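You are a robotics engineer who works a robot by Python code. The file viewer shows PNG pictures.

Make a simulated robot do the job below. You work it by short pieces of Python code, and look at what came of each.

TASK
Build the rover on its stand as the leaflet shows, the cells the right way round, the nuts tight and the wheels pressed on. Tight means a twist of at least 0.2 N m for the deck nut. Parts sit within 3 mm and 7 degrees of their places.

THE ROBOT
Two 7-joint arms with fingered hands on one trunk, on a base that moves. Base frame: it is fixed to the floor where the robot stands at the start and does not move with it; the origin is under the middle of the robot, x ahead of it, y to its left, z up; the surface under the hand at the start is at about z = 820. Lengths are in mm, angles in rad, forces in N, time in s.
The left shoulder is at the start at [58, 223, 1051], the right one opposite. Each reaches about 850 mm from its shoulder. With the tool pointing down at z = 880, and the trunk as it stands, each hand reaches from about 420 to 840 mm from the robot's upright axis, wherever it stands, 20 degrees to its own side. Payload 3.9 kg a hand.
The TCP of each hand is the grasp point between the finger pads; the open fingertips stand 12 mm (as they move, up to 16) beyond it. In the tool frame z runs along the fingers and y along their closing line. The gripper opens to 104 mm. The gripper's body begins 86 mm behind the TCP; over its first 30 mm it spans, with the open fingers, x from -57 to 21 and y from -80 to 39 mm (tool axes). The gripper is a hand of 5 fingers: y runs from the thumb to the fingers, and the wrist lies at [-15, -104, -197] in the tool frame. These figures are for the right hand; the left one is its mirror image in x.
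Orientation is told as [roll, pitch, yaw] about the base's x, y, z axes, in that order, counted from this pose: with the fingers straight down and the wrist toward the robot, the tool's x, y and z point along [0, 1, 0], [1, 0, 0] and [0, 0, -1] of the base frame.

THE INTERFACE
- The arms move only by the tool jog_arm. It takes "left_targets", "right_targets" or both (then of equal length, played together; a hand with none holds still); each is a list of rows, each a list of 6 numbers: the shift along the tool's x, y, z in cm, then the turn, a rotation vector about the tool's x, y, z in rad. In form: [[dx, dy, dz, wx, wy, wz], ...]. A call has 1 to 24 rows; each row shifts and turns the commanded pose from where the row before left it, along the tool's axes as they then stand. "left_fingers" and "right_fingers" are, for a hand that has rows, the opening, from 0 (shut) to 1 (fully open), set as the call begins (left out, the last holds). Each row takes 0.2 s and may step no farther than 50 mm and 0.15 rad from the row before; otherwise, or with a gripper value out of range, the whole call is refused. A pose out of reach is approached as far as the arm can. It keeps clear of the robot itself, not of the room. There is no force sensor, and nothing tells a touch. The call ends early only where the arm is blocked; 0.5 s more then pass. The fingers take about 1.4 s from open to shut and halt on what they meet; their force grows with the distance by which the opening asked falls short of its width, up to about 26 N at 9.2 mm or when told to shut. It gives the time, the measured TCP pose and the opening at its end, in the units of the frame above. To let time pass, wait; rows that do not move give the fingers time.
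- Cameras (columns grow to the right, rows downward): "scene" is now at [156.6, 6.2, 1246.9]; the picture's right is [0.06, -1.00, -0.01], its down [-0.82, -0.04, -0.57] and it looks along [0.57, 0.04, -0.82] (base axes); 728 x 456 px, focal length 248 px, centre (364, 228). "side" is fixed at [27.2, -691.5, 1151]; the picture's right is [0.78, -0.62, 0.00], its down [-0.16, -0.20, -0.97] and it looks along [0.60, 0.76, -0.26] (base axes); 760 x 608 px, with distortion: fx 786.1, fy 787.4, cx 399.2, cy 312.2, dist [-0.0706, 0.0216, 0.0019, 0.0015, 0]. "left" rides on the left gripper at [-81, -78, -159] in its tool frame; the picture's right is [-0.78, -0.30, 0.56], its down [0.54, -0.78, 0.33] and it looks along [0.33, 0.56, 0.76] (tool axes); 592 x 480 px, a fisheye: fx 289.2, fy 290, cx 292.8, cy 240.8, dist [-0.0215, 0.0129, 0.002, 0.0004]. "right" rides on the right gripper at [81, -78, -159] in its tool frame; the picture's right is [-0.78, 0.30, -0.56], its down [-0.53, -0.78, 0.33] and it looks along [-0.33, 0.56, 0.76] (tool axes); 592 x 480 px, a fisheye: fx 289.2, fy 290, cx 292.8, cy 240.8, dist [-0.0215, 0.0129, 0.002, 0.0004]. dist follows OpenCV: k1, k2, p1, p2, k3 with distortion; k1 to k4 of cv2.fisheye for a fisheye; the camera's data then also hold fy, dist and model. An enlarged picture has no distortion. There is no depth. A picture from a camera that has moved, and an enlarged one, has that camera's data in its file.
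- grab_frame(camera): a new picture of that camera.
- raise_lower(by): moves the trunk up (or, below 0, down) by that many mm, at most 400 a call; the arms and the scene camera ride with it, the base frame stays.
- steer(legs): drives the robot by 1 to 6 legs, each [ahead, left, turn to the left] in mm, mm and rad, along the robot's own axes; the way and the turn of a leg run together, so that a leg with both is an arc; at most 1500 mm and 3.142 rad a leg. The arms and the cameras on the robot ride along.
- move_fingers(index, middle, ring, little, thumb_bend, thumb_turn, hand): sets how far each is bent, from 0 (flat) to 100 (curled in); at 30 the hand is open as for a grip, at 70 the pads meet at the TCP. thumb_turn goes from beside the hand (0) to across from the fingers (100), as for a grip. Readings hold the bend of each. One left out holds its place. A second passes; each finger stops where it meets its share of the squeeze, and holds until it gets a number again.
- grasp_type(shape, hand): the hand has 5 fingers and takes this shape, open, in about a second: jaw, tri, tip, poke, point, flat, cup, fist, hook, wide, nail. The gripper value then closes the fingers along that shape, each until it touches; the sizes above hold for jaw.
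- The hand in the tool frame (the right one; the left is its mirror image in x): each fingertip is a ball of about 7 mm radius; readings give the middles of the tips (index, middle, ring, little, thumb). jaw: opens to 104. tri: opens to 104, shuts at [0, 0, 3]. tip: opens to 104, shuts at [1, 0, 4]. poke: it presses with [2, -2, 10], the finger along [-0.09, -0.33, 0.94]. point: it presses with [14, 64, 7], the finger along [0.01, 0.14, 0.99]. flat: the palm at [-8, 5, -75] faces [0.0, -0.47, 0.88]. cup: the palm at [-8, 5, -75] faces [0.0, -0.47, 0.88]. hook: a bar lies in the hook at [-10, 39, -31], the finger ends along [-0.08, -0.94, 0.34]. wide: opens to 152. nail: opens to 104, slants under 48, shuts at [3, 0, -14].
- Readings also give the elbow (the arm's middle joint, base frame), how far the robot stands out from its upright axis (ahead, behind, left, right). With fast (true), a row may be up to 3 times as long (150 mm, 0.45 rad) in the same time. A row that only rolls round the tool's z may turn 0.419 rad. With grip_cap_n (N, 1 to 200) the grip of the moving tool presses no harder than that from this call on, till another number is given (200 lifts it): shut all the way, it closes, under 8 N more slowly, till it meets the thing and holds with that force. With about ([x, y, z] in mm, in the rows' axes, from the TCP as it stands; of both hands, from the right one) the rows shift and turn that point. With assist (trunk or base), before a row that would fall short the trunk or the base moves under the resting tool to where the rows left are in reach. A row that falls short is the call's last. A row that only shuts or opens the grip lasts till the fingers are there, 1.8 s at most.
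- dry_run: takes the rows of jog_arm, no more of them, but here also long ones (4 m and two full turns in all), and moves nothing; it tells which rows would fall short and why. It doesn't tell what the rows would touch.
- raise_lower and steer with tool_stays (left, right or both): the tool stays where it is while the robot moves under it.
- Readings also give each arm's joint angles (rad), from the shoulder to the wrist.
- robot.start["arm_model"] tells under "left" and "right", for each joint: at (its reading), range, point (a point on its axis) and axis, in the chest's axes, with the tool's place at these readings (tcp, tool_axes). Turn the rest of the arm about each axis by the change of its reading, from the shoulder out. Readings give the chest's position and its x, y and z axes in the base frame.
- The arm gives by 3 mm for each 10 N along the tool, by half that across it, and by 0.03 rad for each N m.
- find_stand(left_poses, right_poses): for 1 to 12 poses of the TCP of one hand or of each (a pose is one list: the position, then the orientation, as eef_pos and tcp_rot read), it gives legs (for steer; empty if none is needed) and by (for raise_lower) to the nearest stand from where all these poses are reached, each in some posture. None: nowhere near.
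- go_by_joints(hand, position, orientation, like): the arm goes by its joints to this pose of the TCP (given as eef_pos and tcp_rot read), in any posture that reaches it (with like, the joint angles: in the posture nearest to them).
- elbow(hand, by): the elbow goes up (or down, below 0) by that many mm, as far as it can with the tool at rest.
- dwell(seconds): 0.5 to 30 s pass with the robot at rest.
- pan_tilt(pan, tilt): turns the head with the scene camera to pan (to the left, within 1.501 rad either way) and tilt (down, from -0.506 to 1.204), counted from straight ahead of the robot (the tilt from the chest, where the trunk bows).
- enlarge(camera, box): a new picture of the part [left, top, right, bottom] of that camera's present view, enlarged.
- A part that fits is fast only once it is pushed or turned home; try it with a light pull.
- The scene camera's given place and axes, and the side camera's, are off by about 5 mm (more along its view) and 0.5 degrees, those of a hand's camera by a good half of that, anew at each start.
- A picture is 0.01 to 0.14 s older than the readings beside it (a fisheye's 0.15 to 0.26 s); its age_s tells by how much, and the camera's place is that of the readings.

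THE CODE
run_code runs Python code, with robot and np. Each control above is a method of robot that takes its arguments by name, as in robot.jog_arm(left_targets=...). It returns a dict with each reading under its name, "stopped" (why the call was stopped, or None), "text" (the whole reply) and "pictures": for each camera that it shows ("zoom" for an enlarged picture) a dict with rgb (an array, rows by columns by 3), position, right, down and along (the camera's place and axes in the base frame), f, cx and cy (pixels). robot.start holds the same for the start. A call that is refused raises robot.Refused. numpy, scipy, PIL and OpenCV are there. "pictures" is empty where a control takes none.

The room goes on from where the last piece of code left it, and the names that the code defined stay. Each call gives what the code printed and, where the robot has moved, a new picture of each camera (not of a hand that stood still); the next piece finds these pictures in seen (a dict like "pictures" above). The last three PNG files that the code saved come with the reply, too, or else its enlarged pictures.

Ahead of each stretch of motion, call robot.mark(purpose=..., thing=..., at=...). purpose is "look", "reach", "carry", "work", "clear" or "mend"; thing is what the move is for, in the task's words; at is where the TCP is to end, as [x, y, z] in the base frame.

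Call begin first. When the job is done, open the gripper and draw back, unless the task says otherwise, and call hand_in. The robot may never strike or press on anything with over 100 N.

Request:
begin()

```text
The code runs in /workdir/runs/start0.
t: 0.0
left_eef_pos: [396.9, 312.2, 1096.1]
left_tcp_rot: [-0.002, 0.003, 0.003]
left_width: 103.3
left_shape: jaw
left_bend: [30.0, 30.0, 30.0, 30.0, 30.0, 97.0]
left_fingertips: [[-6.4, 58.7, 2.7], [10.2, 58.5, 4.2], [28.1, 60.8, -0.6], [43.2, 56.9, -19.6], [-0.1, -58.9, 1.6]]
left_joint angles: [1.775, 1.129, -0.639, 2.086, 1.527, -2.011, 0.831]
left_elbow: [205.8, 517.1, 1070.5]
right_eef_pos: [430.2, -67.2, 1138.1]
right_tcp_rot: [-0.003, 0.002, 0.0]
right_width: 103.6
right_shape: jaw
right_bend: [30.0, 30.0, 30.0, 30.0, 30.0, 97.0]
right_fingertips: [[6.2, 58.0, 3.3], [-11.1, 59.1, 4.7], [-28.1, 59.5, 0.5], [-43.0, 56.5, -18.9], [-0.3, -58.5, 2.4]]
right_joint angles: [2.356, 0.51, -1.325, 1.836, 1.609, -1.801, 1.328]
right_elbow: [297.9, -365.0, 1225.2]
trunk travel left (down, up): [-175.0, 216.0]
robot x, y, heading: [-3.8, 3.6, 0.005]
stands out: [507.0, 424.0, 594.0, 432.0]
chest position: [20.1, 1.0, 1056.8]
chest axes: [[0.9858, -0.0002, -0.1678], [0.0, 1.0, -0.0011], [0.1678, 0.0011, 0.9858]]
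head pan, tilt: [0.058, 0.798]
at 0 s; pictures: scene, right, left, side
```

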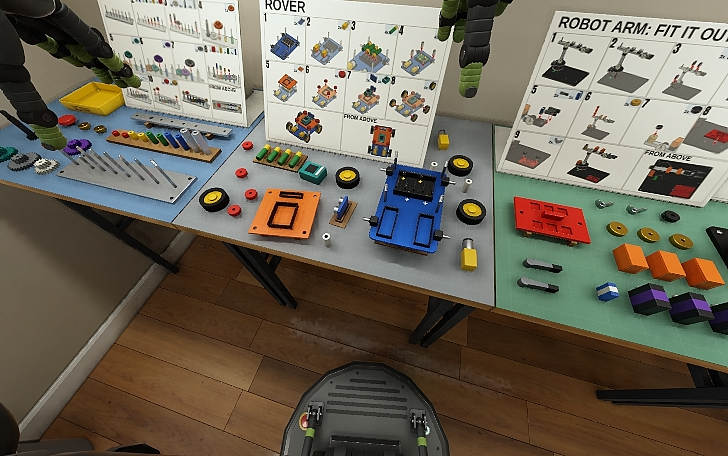

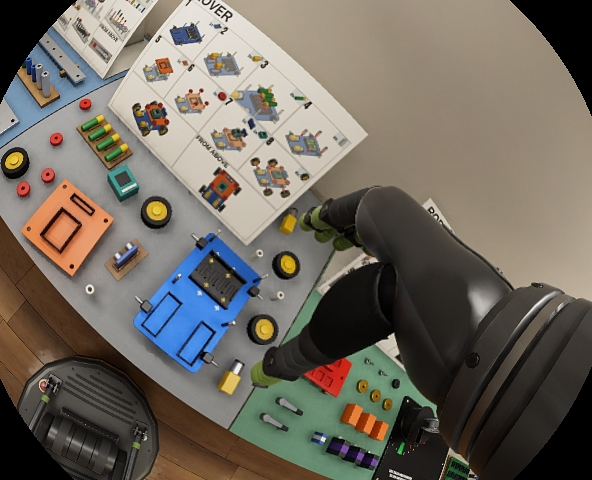

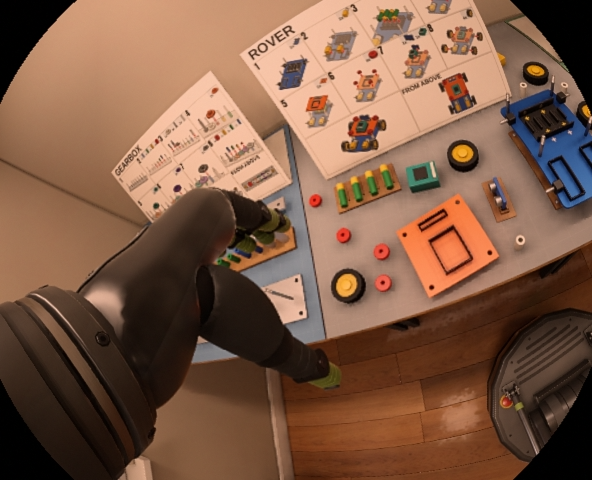

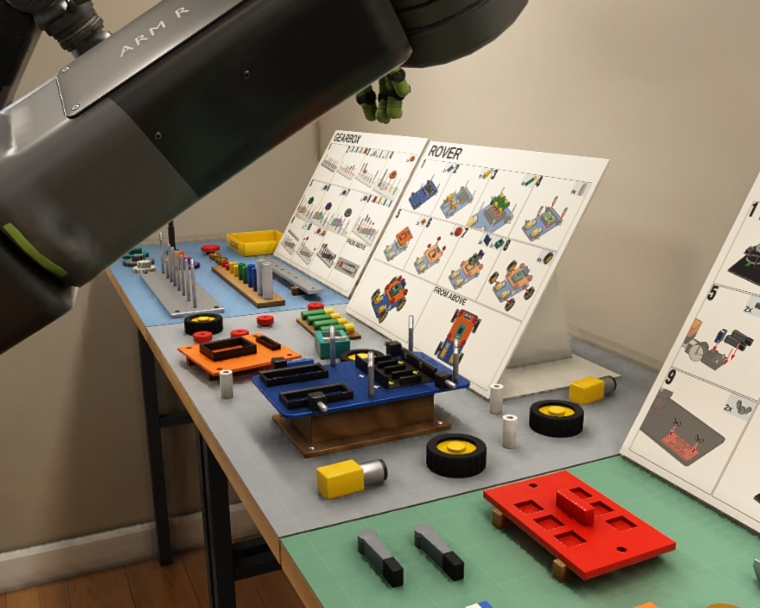

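```python
from PIL import Image
import cv2
def sv(name,rgb): Image.fromarray(rgb).save(name)
print(robot.start.keys())
print(robot.start['arm_model'])
r=robot.enlarge(camera='scene',box=[255,0,445,170]); print(r['text']); print({k:v for k,v in r['pictures']['zoom'].items() if k!='rgb'}); print(r['pictures']['zoom']['rgb'].shape)
sv('a.png',r['pictures']['zoom']['rgb'])
r=robot.enlarge(camera='side',box=[340,130,620,400]);sv('b.png',r['pictures']['zoom']['rgb'])
r=robot.enlarge(camera='scene',box=[180,120,500,290]);sv('c.png',r['pictures']['zoom']['rgb'])
```

```text
dict_keys(['stopped', 'text', 't', 'left_eef_pos', 'left_tcp_rot', 'left_width', 'left_shape', 'left_bend', 'left_fingertips', 'left_joint angles', 'left_elbow', 'right_eef_pos', 'right_tcp_rot', 'right_width', 'right_shape', 'right_bend', 'right_fingertips', 'right_joint angles', 'right_elbow', 'trunk travel left (down, up)', 'robot x, y, heading', 'stands out', 'chest position', 'chest axes', 'head pan, tilt', 'pictures', 'arm_model'])
{'left': {'at': [1.77552, 1.12853, -0.63931, 2.08549, 1.52629, -2.01062, 0.83043], 'range': [[-1.15192, 2.96706], [-0.40143, 2.56563], [-2.56563, 2.56563], [0.03491, 2.51327], [-2.86234, 2.86234], [-2.00713, 2.00713], [-3.00197, 3.00197]], 'point': [[38.5, 152.4, 0.6], [38.5, 221.9, 0.7], [79.6, 310.7, 9.4], [182.9, 512.8, 47.6], [204.5, 461.4, 129.2], [227.2, 324.0, 280.5], [267.2, 324.1, 242.8]], 'axis': [[0.0002, -1.0, -0.0011], [-0.2046, -0.0011, 0.9788], [-0.4188, -0.9037, -0.0886], [0.8321, -0.3429, -0.4359], [-0.1103, 0.668, -0.736], [-0.506, -0.6751, -0.5369], [-0.727, -0.0011, 0.6866]], 'slides': [False, False, False, False, False, False, False], 'tcp': [363.2, 309.3, 103.6], 'tool_axes': [[-0.0012, 1.0, 0.0003], [0.9859, 0.0012, 0.1674], [0.1674, 0.0005, -0.9859]]},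 'right': {'at': [2.35707, 0.50911, -1.3247, 1.83626, 1.60954, -1.80153, 1.32889], 'range': [[-1.15192, 2.96706], [-0.40143, 2.56563], [-2.56563, 2.56563], [0.03491, 2.51327], [-2.86234, 2.86234], [-2.00713, 2.00713], [-3.00197, 3.00197]], 'point': [[38.5, -154.7, 0.3], [38.6, -224.2, 0.2], [99.1, -272.2, 61.0], [243.6, -367.2, 212.9], [255.7, -280.7, 259.2], [254.4, -86.4, 326.6], [294.4, -86.4, 288.9]], 'axis': [[0.0002, -1.0, -0.0011], [0.7086, 0.0009, -0.7056], [0.6162, -0.488, 0.6182], [-0.771, -0.2135, 0.6], [-0.0065, 0.9447, 0.3278], [0.6661, -0.2404, 0.706], [0.7275, 0.001, -0.6861]], 'slides': [False, False, False, False, False, False, False], 'tcp': [390.5, -71.2, 149.7], 'tool_axes': [[-0.0001, 1.0, 0.0013], [0.9858, -0.0001, 0.1681], [0.1681, 0.0013, -0.9858]]}}
2.68 times; it has an f, cx and cy of its own
{'position': array([ 156.6,    6.2, 1246.9]), 'right': array([ 0.0575, -0.9983, -0.0087]), 'down': array([-0.8221, -0.0424, -0.5678]), 'along': array([ 0.5665,  0.0398, -0.8231]), 'f': 665.3, 'cx': 401.6, 'cy': 611.6, 'age_s': 0.136}
(456, 728, 3)
at 0 s; pictures: a.png, b.png, c.png
```

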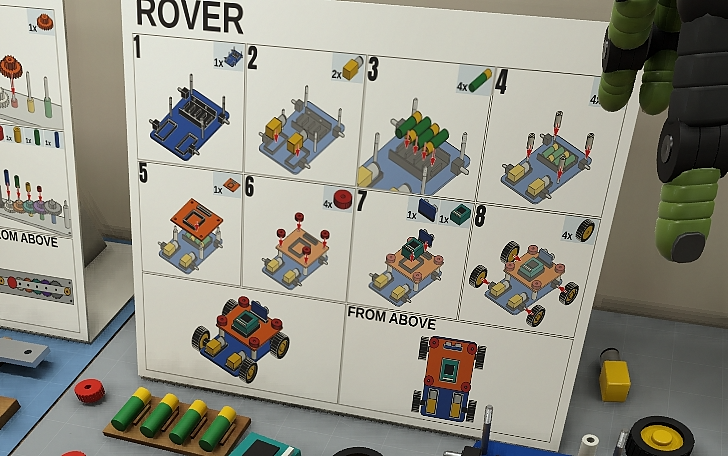

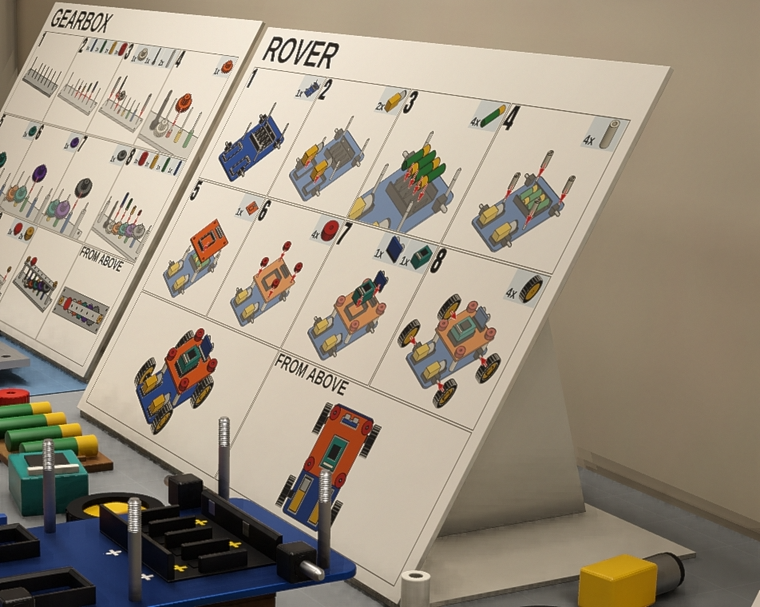

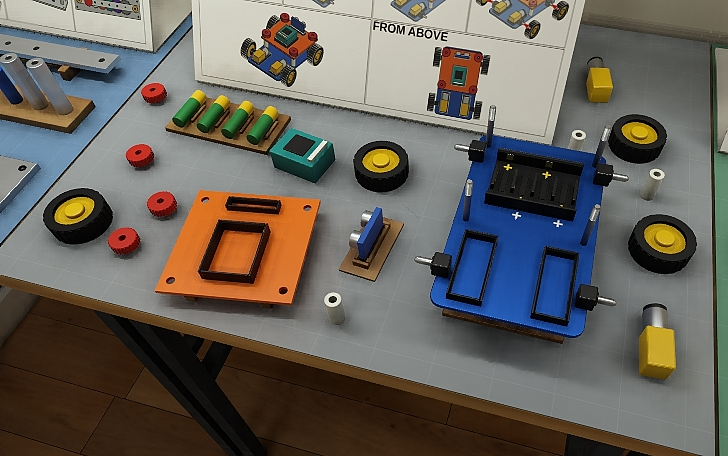

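```python
def zoom(cam,box,name=None):
    r=robot.enlarge(camera=cam,box=[float(b) for b in box]); p=r['pictures']['zoom']
    if name: sv(name,p['rgb'])
    return p
def zc(cam,cx,cy,k=6,name=None):
    W,H={'scene':(728,456),'side':(760,608),'left':(592,480),'right':(592,480)}[cam]
    w,h=W/k/2,H/k/2
    cx=min(max(cx,w),W-w);cy=min(max(cy,h),H-h)
    return zoom(cam,[cx-w,cy-h,cx+w,cy+h],name)
def up(rgb,k): return cv2.resize(rgb,None,fx=k,fy=k,interpolation=cv2.INTER_CUBIC)
a=zc('scene',325,45,6);b=zc('scene',385,55,6);c=zc('scene',310,95,6);d=zc('scene',390,115,6)
sv('a.png',up(a['rgb'],1.7));sv('b.png',up(b['rgb'],1.7));sv('c.png',up(c['rgb'],1.7))
```

```text
at 0 s; pictures: a.png, b.png, c.png
```

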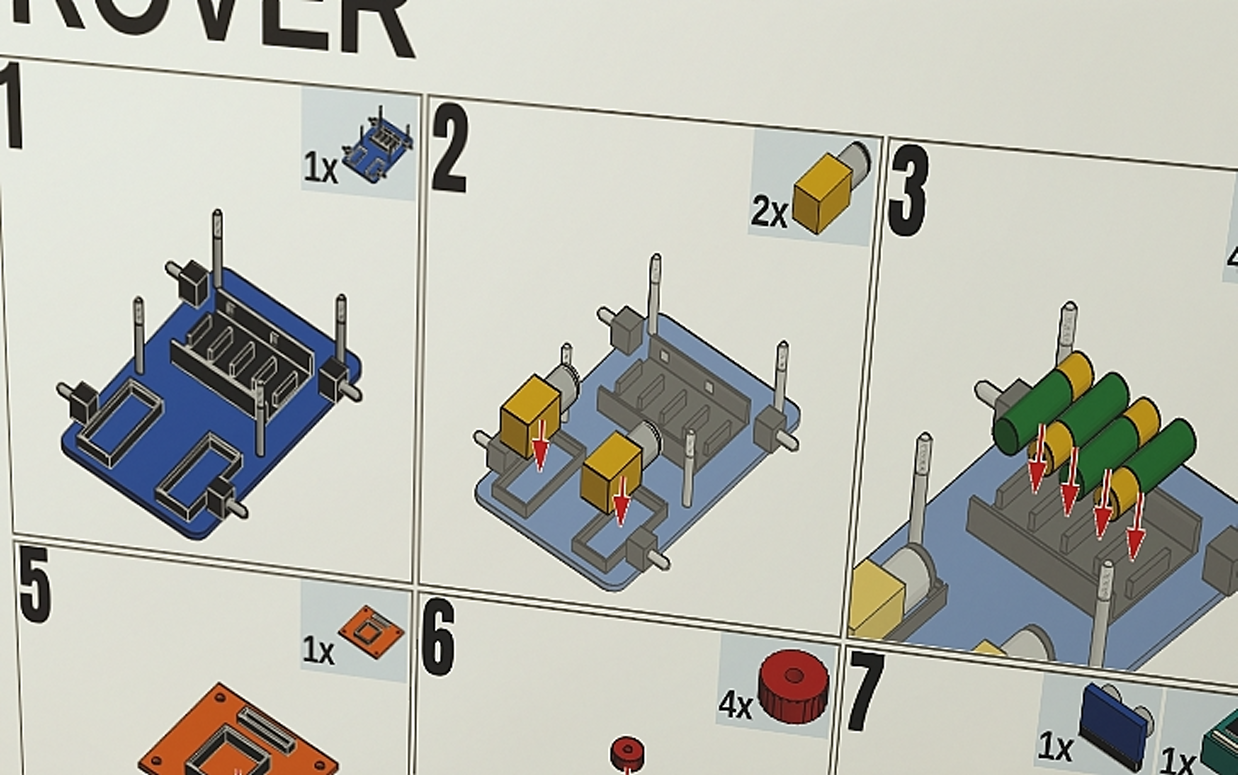

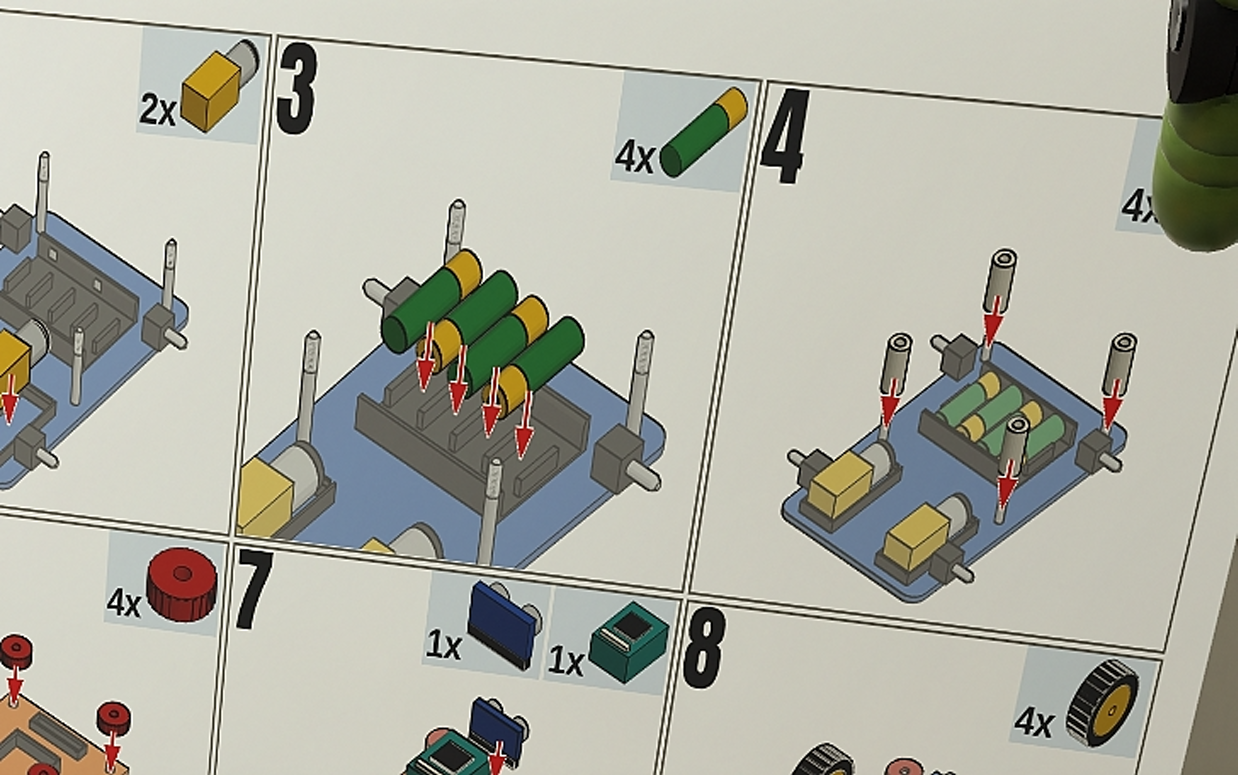

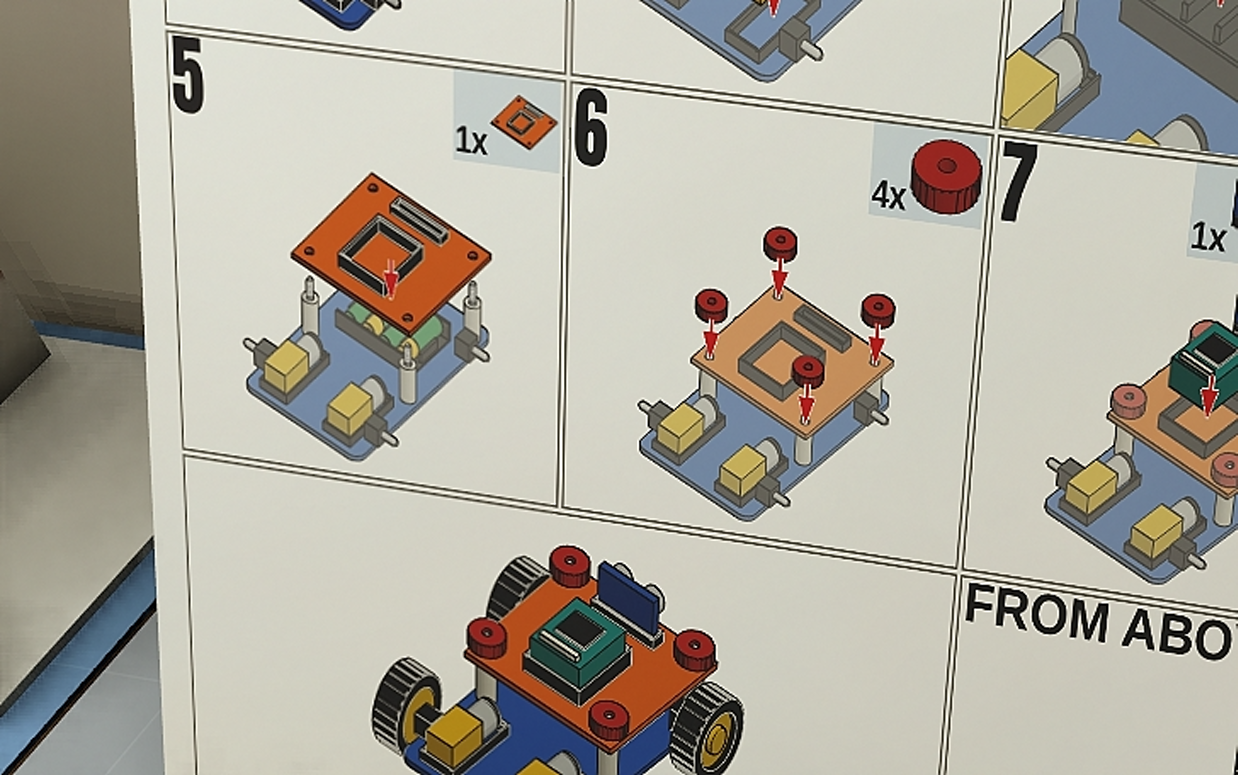

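```python
a=zc('scene',390,100,6);b=zc('scene',340,128,6);c=zc('scene',415,205,4)
sv('a.png',up(a['rgb'],1.7));sv('b.png',up(b['rgb'],1.7));sv('c.png',up(c['rgb'],1.7))
```

```text
at 0 s; pictures: a.png, b.png, c.png
```

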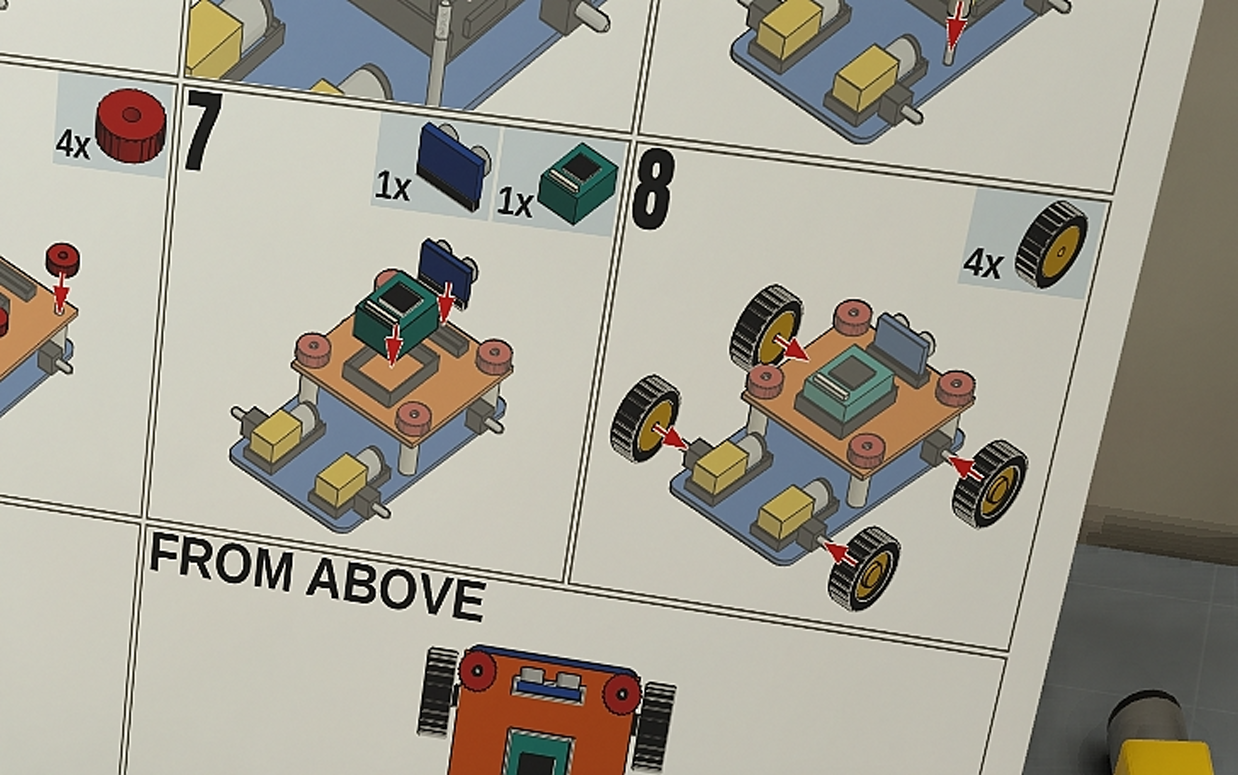

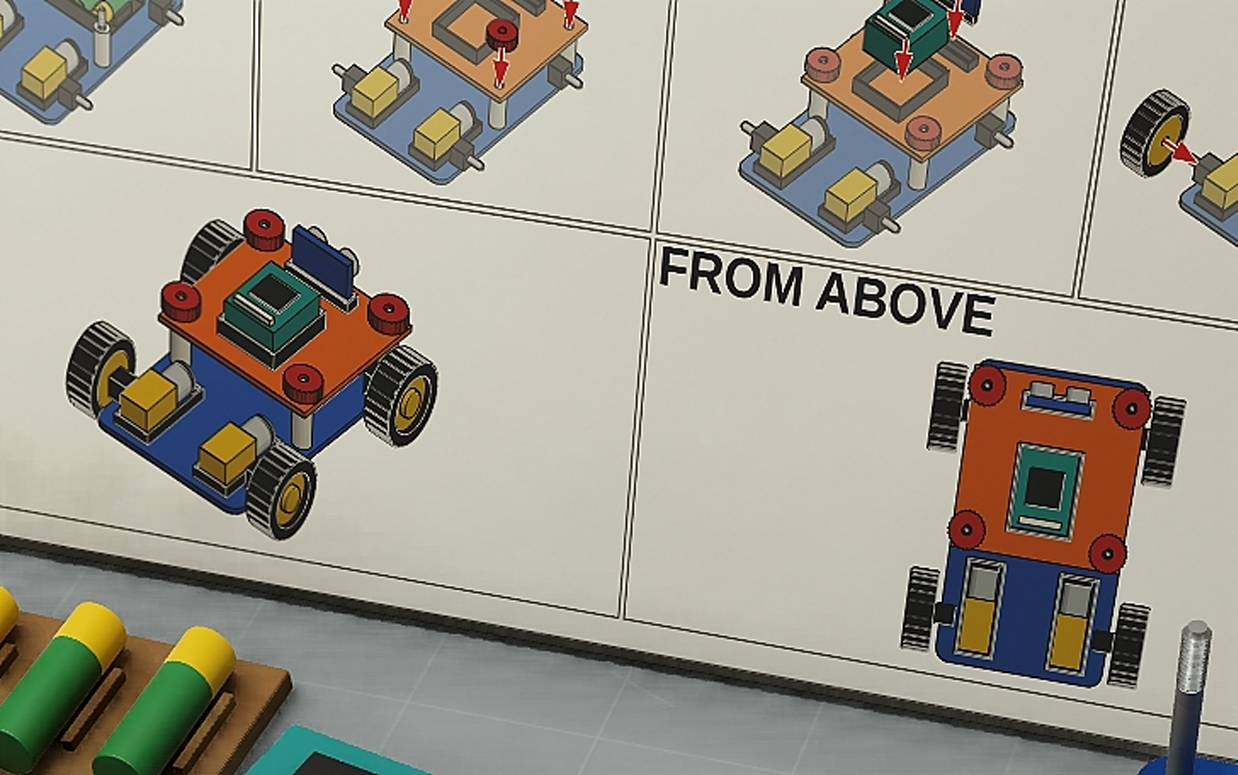

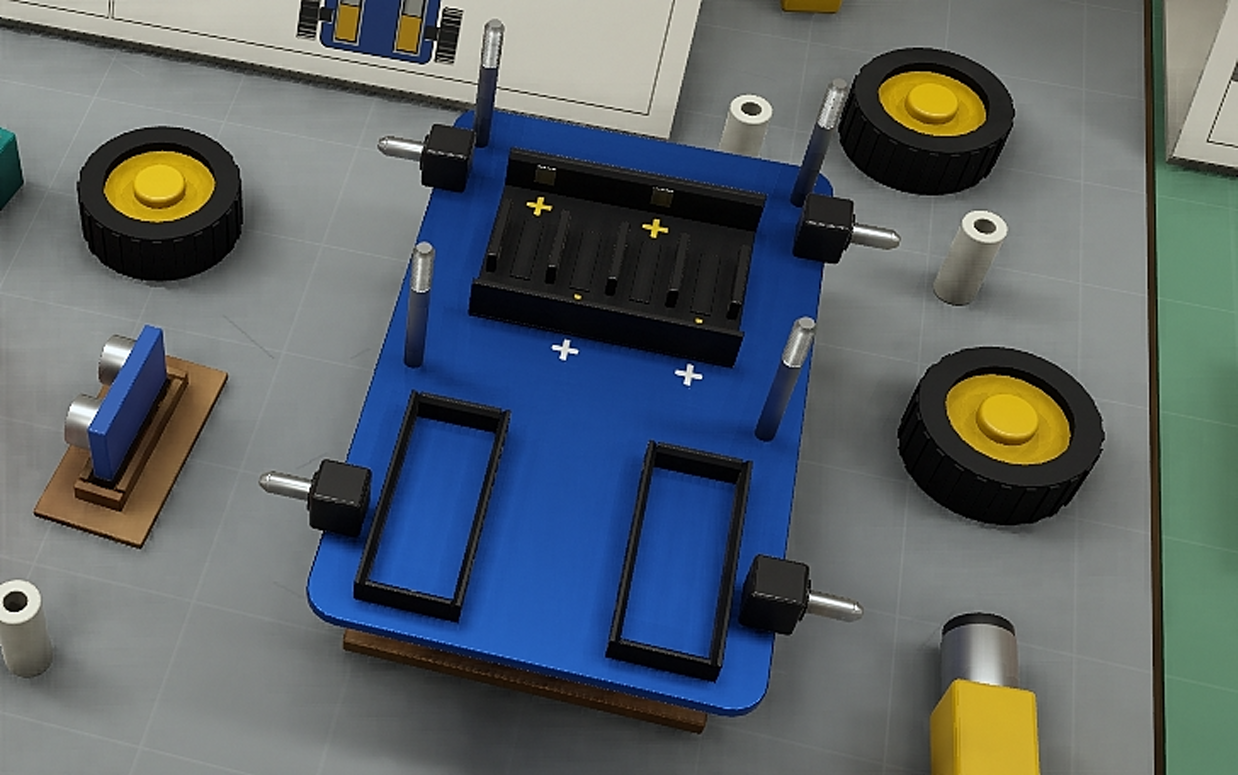

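```python
a=zoom('right',[120,190,340,410]);b=zoom('left',[300,120,560,330]);c=zoom('side',[170,280,640,520])
sv('a.png',up(a['rgb'],2));sv('b.png',up(b['rgb'],2));sv('c.png',up(c['rgb'],1.7))
for p in (a,b,c): print({k:v for k,v in p.items() if k!='rgb'},p['rgb'].shape)
for k,p in robot.start['pictures'].items(): print(k,{k:v for k,v in p.items() if k!='rgb'})
```

```text
{'position': array([ 351.6,   13.1, 1298.7]), 'right': array([ 0.2963, -0.7757,  0.5572]), 'down': array([-0.7783, -0.5342, -0.33  ]), 'along': array([ 0.5536, -0.3358, -0.762 ]), 'f': 598.3, 'cx': 479.1, 'cy': 122.6, 'age_s': 0.204} (592, 592, 3)
{'position': array([ 319.4,  231.5, 1256.4]), 'right': array([-0.2965, -0.7779, -0.554 ]), 'down': array([-0.7777,  0.5333, -0.3327]), 'along': array([ 0.5544,  0.3322, -0.7632]), 'f': 406.2, 'cx': -10.3, 'cy': 335.8, 'age_s': 0.187} (592, 592, 3)
{'position': array([  27.2, -691.5, 1151. ]), 'right': array([ 0.784 , -0.6208,  0.    ]), 'down': array([-0.1611, -0.2034, -0.9657]), 'along': array([ 0.5995,  0.7571, -0.2595]), 'f': 1258.6, 'cx': 371.0, 'cy': 161.6, 'age_s': 0.109} (607, 760, 3)
scene {'position': array([ 156.6,    6.2, 1246.9]), 'right': array([ 0.0575, -0.9983, -0.0087]), 'down': array([-0.8221, -0.0424, -0.5678]), 'along': array([ 0.5665,  0.0398, -0.8231]), 'f': 248.0, 'cx': 364.0, 'cy': 228.0, 'age_s': 0.136}
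right {'position': array([ 351.6,   13.1, 1298.7]), 'right': array([ 0.2963, -0.7757,  0.5572]), 'down': array([-0.7783, -0.5342, -0.33  ]), 'along': array([ 0.5536, -0.3358, -0.762 ]), 'f': 289.2, 'cx': 292.8, 'cy': 240.8, 'fy': 290.0, 'dist': array([-0.0215,  0.0129,  0.002 ,  0.0004]), 'model': 'fisheye', 'age_s': 0.204}
left {'position': array([ 319.4,  231.5, 1256.4]), 'right': array([-0.2965, -0.7779, -0.554 ]), 'down': array([-0.7777,  0.5333, -0.3327]), 'along': array([ 0.5544,  0.3322, -0.7632]), 'f': 289.2, 'cx': 292.8, 'cy': 240.8, 'fy': 290.0, 'dist': array([-0.0215,  0.0129,  0.002 ,  0.0004]), 'model': 'fisheye', 'age_s': 0.187}
side {'position': array([  27.2, -691.5, 1151. ]), 'right': array([ 0.784 , -0.6208,  0.    ]), 'down': array([-0.1611, -0.2034, -0.9657]), 'along': array([ 0.5995,  0.7571, -0.2595]), 'f': 786.1, 'cx': 399.2, 'cy': 312.2, 'fy': 787.4, 'dist': array([-0.0706,  0.0216,  0.0019,  0.0015,  0.    ]), 'model': 'radial', 'age_s': 0.109}
at 0 s; pictures: a.png, b.png, c.png
```

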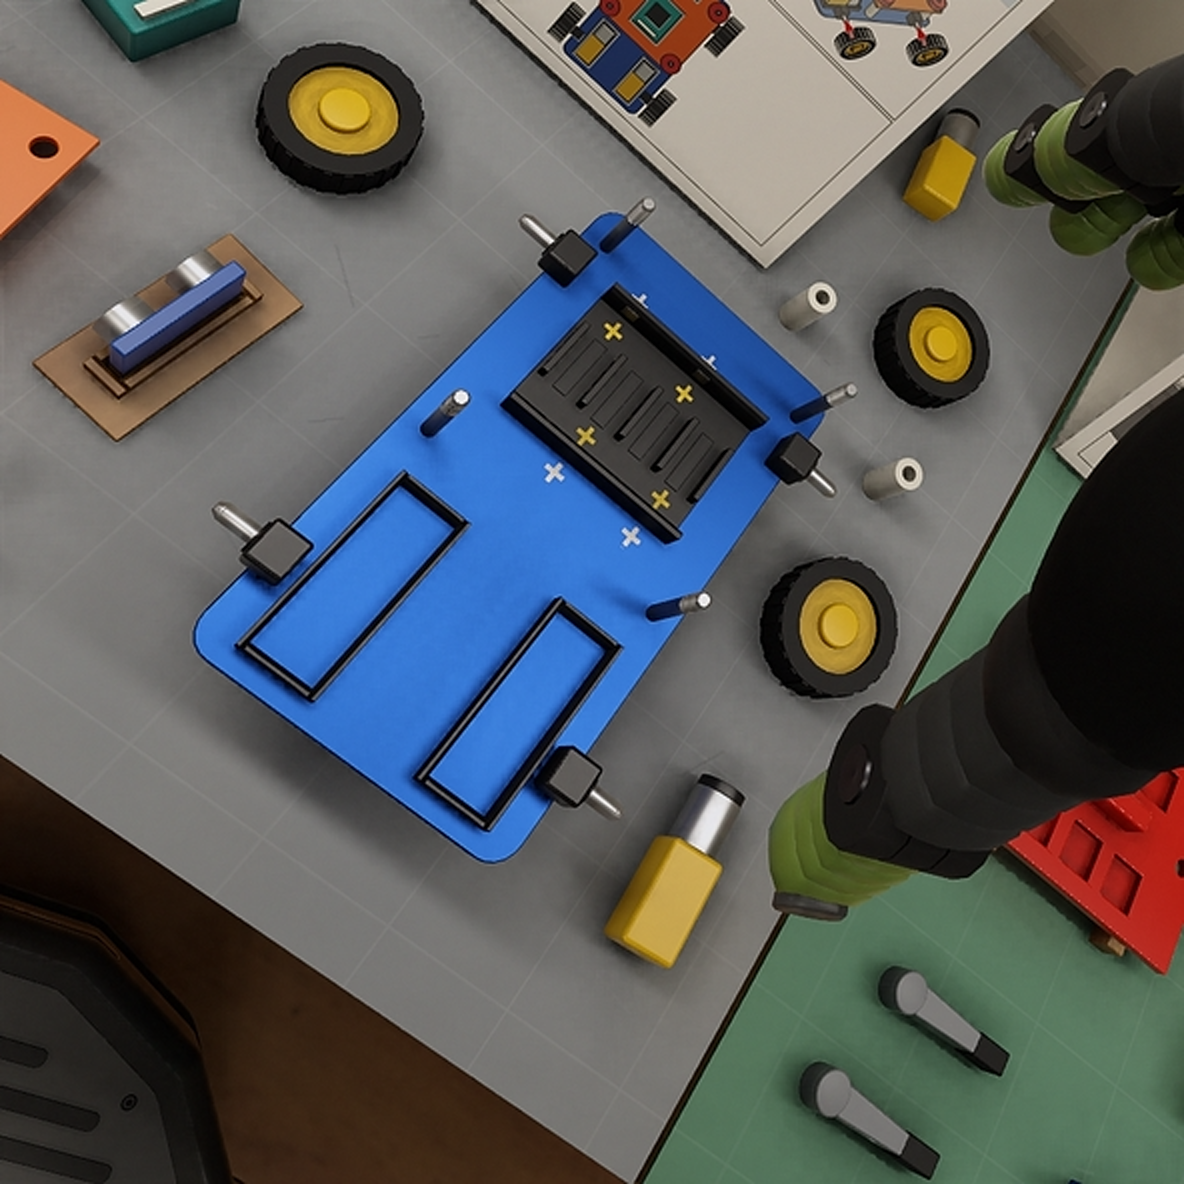

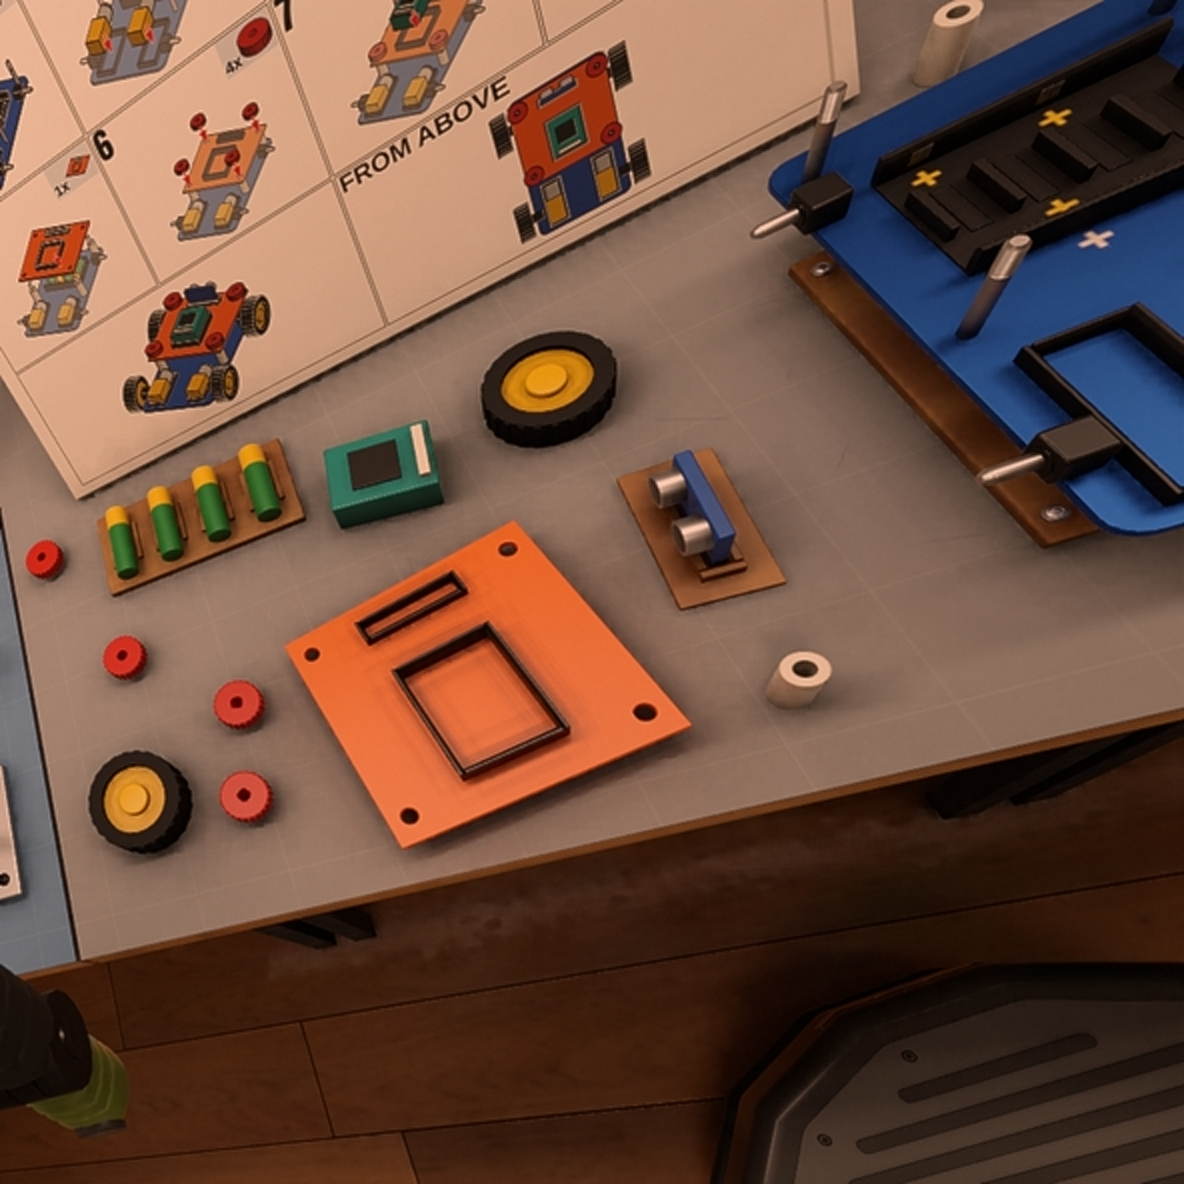

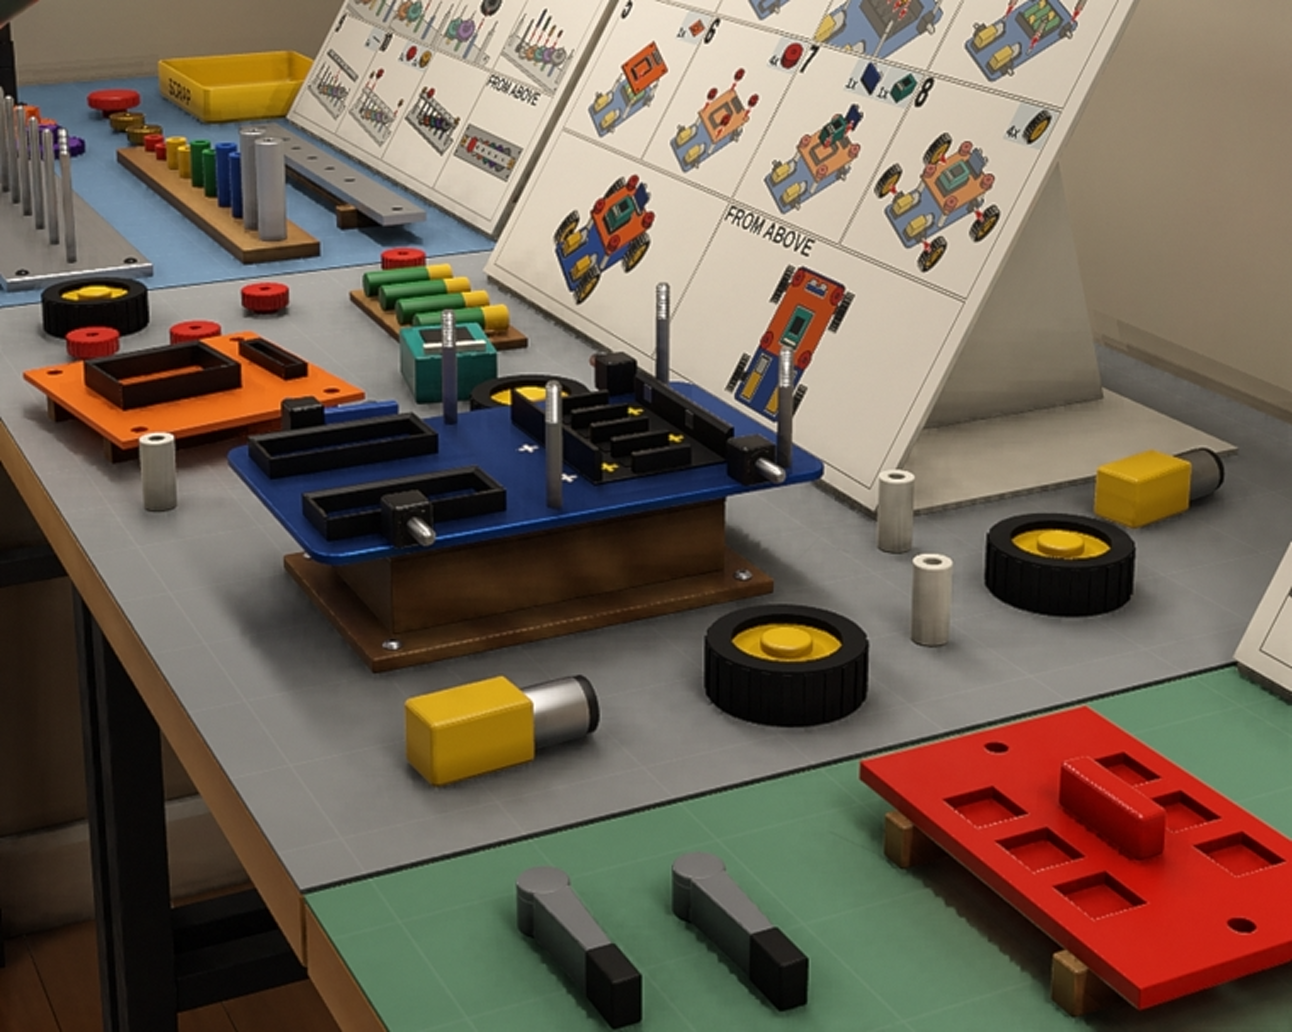

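```python
a=zoom('right',[0,60,200,300]);b=zoom('left',[440,10,592,230]);c=zoom('scene',[390,100,530,200])
sv('a.png',up(a['rgb'],2));sv('b.png',up(b['rgb'],2));sv('c.png',up(c['rgb'],1.7))
```

```text
at 0 s; pictures: a.png, b.png, c.png
```

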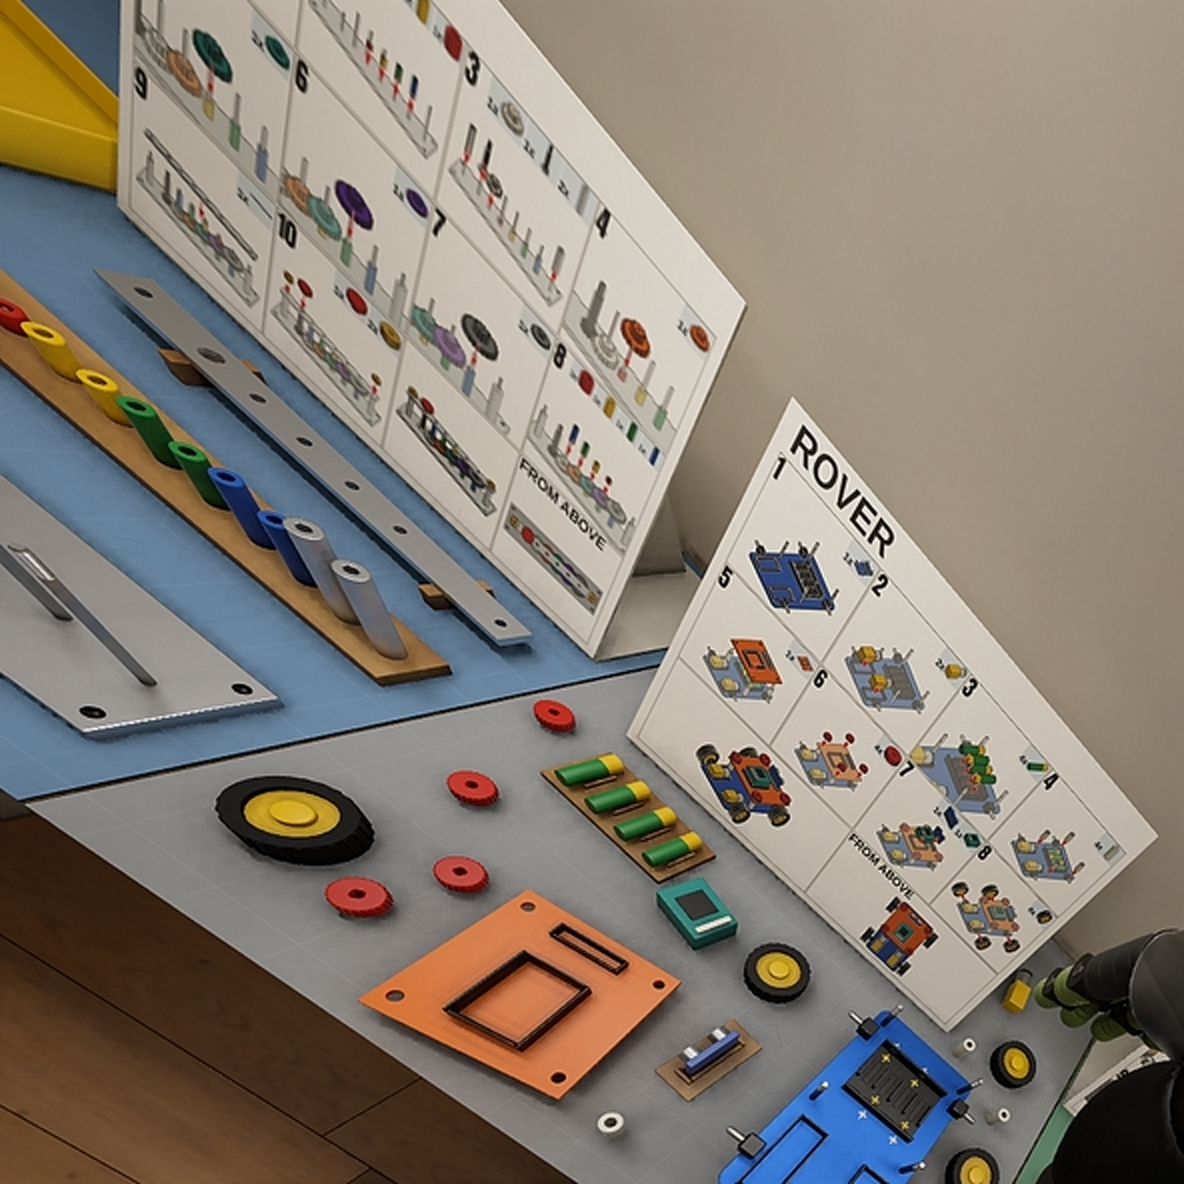

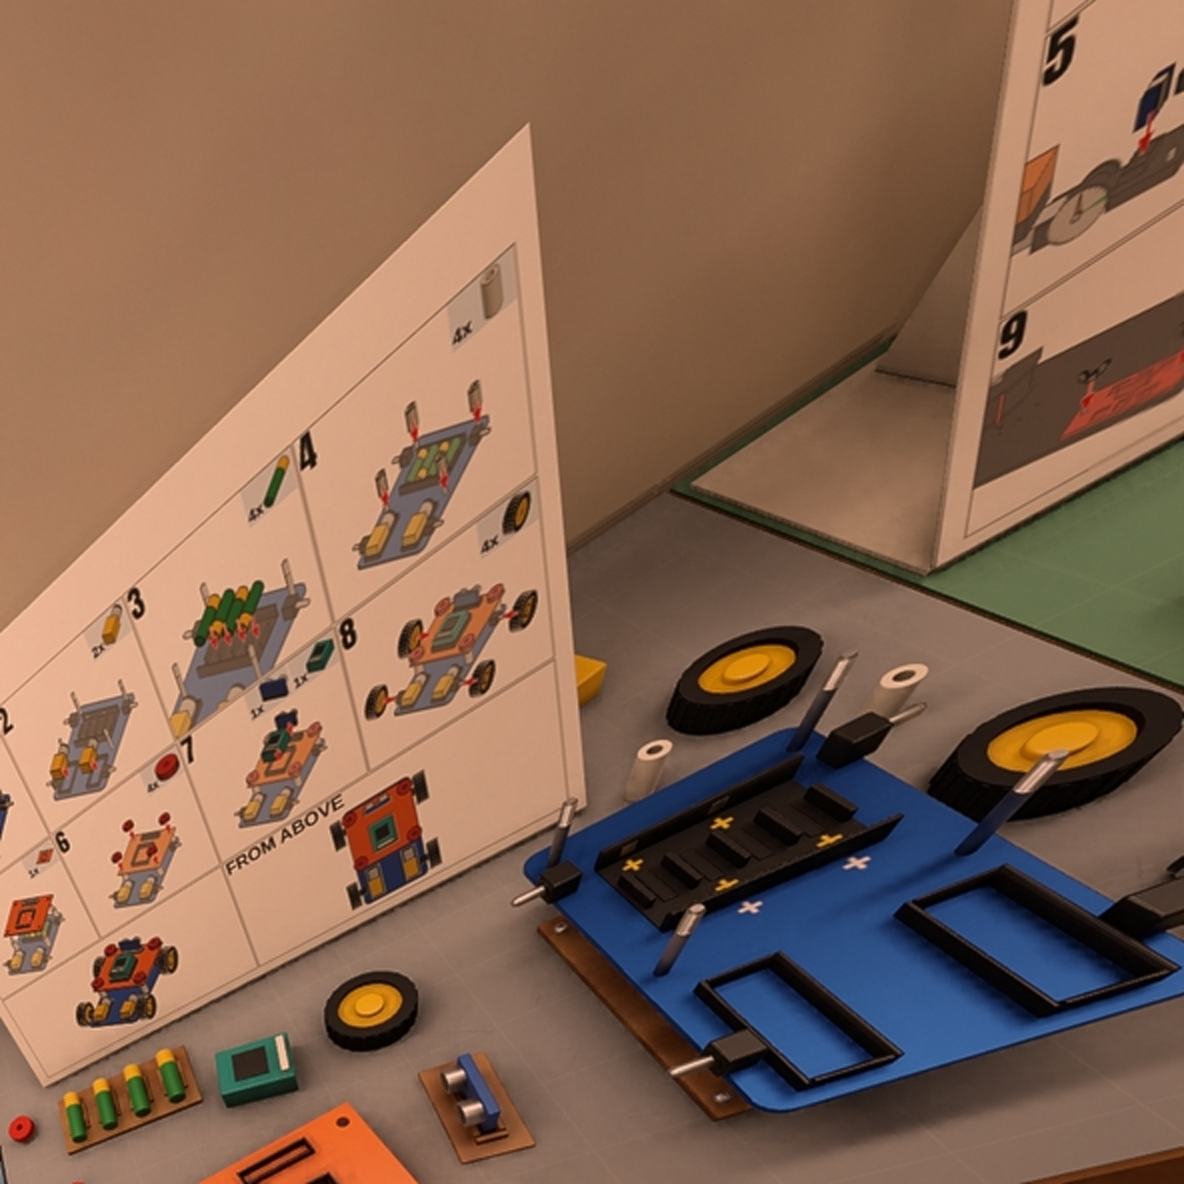

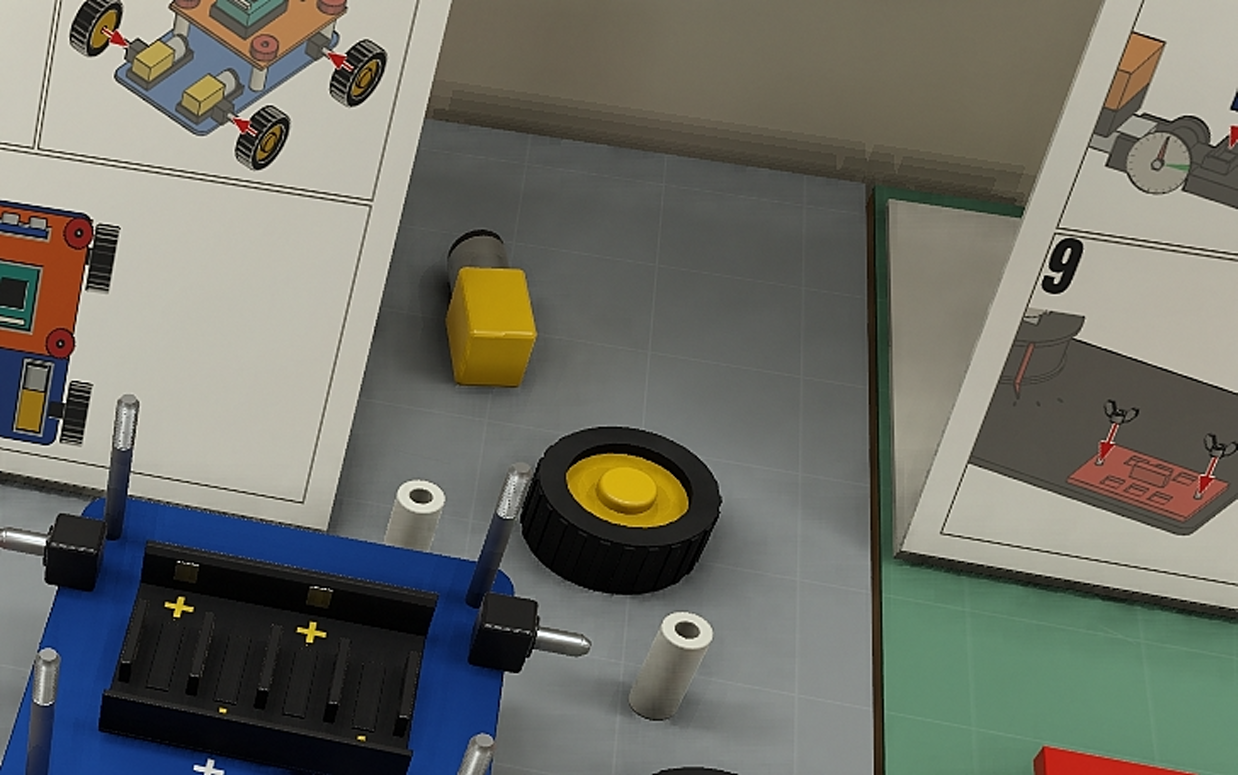

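```python
import time,copy
from scipy.spatial.transform import Rotation as Rot
from scipy.optimize import least_squares
np.set_printoptions(precision=2,suppress=True,linewidth=160)
SZ={'scene':(728,456),'side':(760,608),'left':(592,480),'right':(592,480)}
def camR(p):
    M=np.array([p['right'],p['down'],p['along']],float).T
    u,s,vt=np.linalg.svd(M); return u@vt
def proj(p,X):
    X=np.atleast_2d(np.array(X,float)); c=(X-p['position'])@camR(p)
    f=p['f'];fy=p.get('fy',f);m=p.get('model')
    if m=='fisheye':
        r=np.hypot(c[:,0],c[:,1]);th=np.arctan2(r,c[:,2]);k=p['dist']
        td=th*(1+k[0]*th**2+k[1]*th**4+k[2]*th**6+k[3]*th**8);s=td/np.maximum(r,1e-9)
        x,y=c[:,0]*s,c[:,1]*s
    else:
        x,y=c[:,0]/c[:,2],c[:,1]/c[:,2]
        if m=='radial':
            k1,k2,p1,p2,k3=p['dist'];r2=x*x+y*y;q=1+k1*r2+k2*r2*r2+k3*r2**3
            x,y=x*q+2*p1*x*y+p2*(r2+2*x*x),y*q+p1*(r2+2*y*y)+2*p2*x*y
    return np.stack([f*x+p['cx'],fy*y+p['cy']],1)
def ray(p,uv):
    uv=np.atleast_2d(np.array(uv,float));f=p['f'];fy=p.get('fy',f);m=p.get('model')
    K=np.array([[f,0,p['cx']],[0,fy,p['cy']],[0,0,1.]])
    if m=='fisheye': xy=cv2.fisheye.undistortPoints(uv.reshape(-1,1,2),K,np.array(p['dist'],float)).reshape(-1,2)
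    elif m=='radial': xy=cv2.undistortPoints(uv.reshape(-1,1,2),K,np.array(p['dist'],float)).reshape(-1,2)
    else: xy=(uv-[p['cx'],p['cy']])/[f,fy]
    d=np.c_[xy,np.ones(len(xy))]@camR(p).T
    return d/np.linalg.norm(d,axis=1,keepdims=True)
def onz(p,uv,z):
    d=ray(p,uv);t=(z-p['position'][2])/d[:,2];return np.squeeze(p['position']+d*t[:,None])
def tri(obs):
    A=np.zeros((3,3));b=np.zeros(3);L=[]
    for p,uv in obs:
        d=ray(p,uv)[0];P=np.eye(3)-np.outer(d,d);A+=P;b+=P@p['position'];L.append((P,p['position']))
    X=np.linalg.solve(A,b);return X,np.array([np.linalg.norm(P@(X-o)) for P,o in L])
S0=robot.start['pictures']
zS=zc('scene',415,205,4); zR=zoom('right',[120,190,340,410]); zL=zoom('left',[440,10,592,230]); zD=zoom('side',[170,280,640,520])
pts={'FL':[(494,24),(648,205),(570,803),(663,285)],'FR':[(839,84),(852,389),(850,655),(787,349)],'RL':[(423,247),(461,397),(697,908),(448,312)],'RR':[(805,323),(704,600),(1056,756),(553,383)],
 'w2':[(565,350),(554,472),(750,907),(528,449)],'w4':[(689,375),(631,536),(857,862),(568,478)],'y1':[(539,206),(613,331),(631,864),None],'y3':[(655,228),(684,394),(722,822),None]}
for k,v in pts.items():
    obs=[(p,(np.array(u)+.5)/s-.5) for p,u,s in zip((zS,zR,zL,zD),v,(1.7,2,2,1.7)) if u]
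    print(k,*tri(obs))
```

```text
FL [564.89 -34.19 920.63] [5.   1.97 2.41 1.97]
FR [ 544.39 -132.22  920.57] [4.23 1.48 2.32 2.02]
RL [473.18 -14.25 921.26] [4.48 2.16 1.37 2.48]
RR [ 452.43 -111.79  920.58] [3.97 2.17 1.68 2.16]
w2 [479.95 -57.99 875.17] [4.3  1.9  1.33 2.63]
w4 [472.76 -92.94 875.06] [4.05 1.72 1.34 2.4 ]
y1 [534.27 -50.68 881.34] [2.39 2.4  2.35]
y3 [526.28 -85.   881.89] [2.25 2.21 2.4 ]
at 0 s; pictures: 019_zoom.png, 020_zoom.png, 021_zoom.png
```

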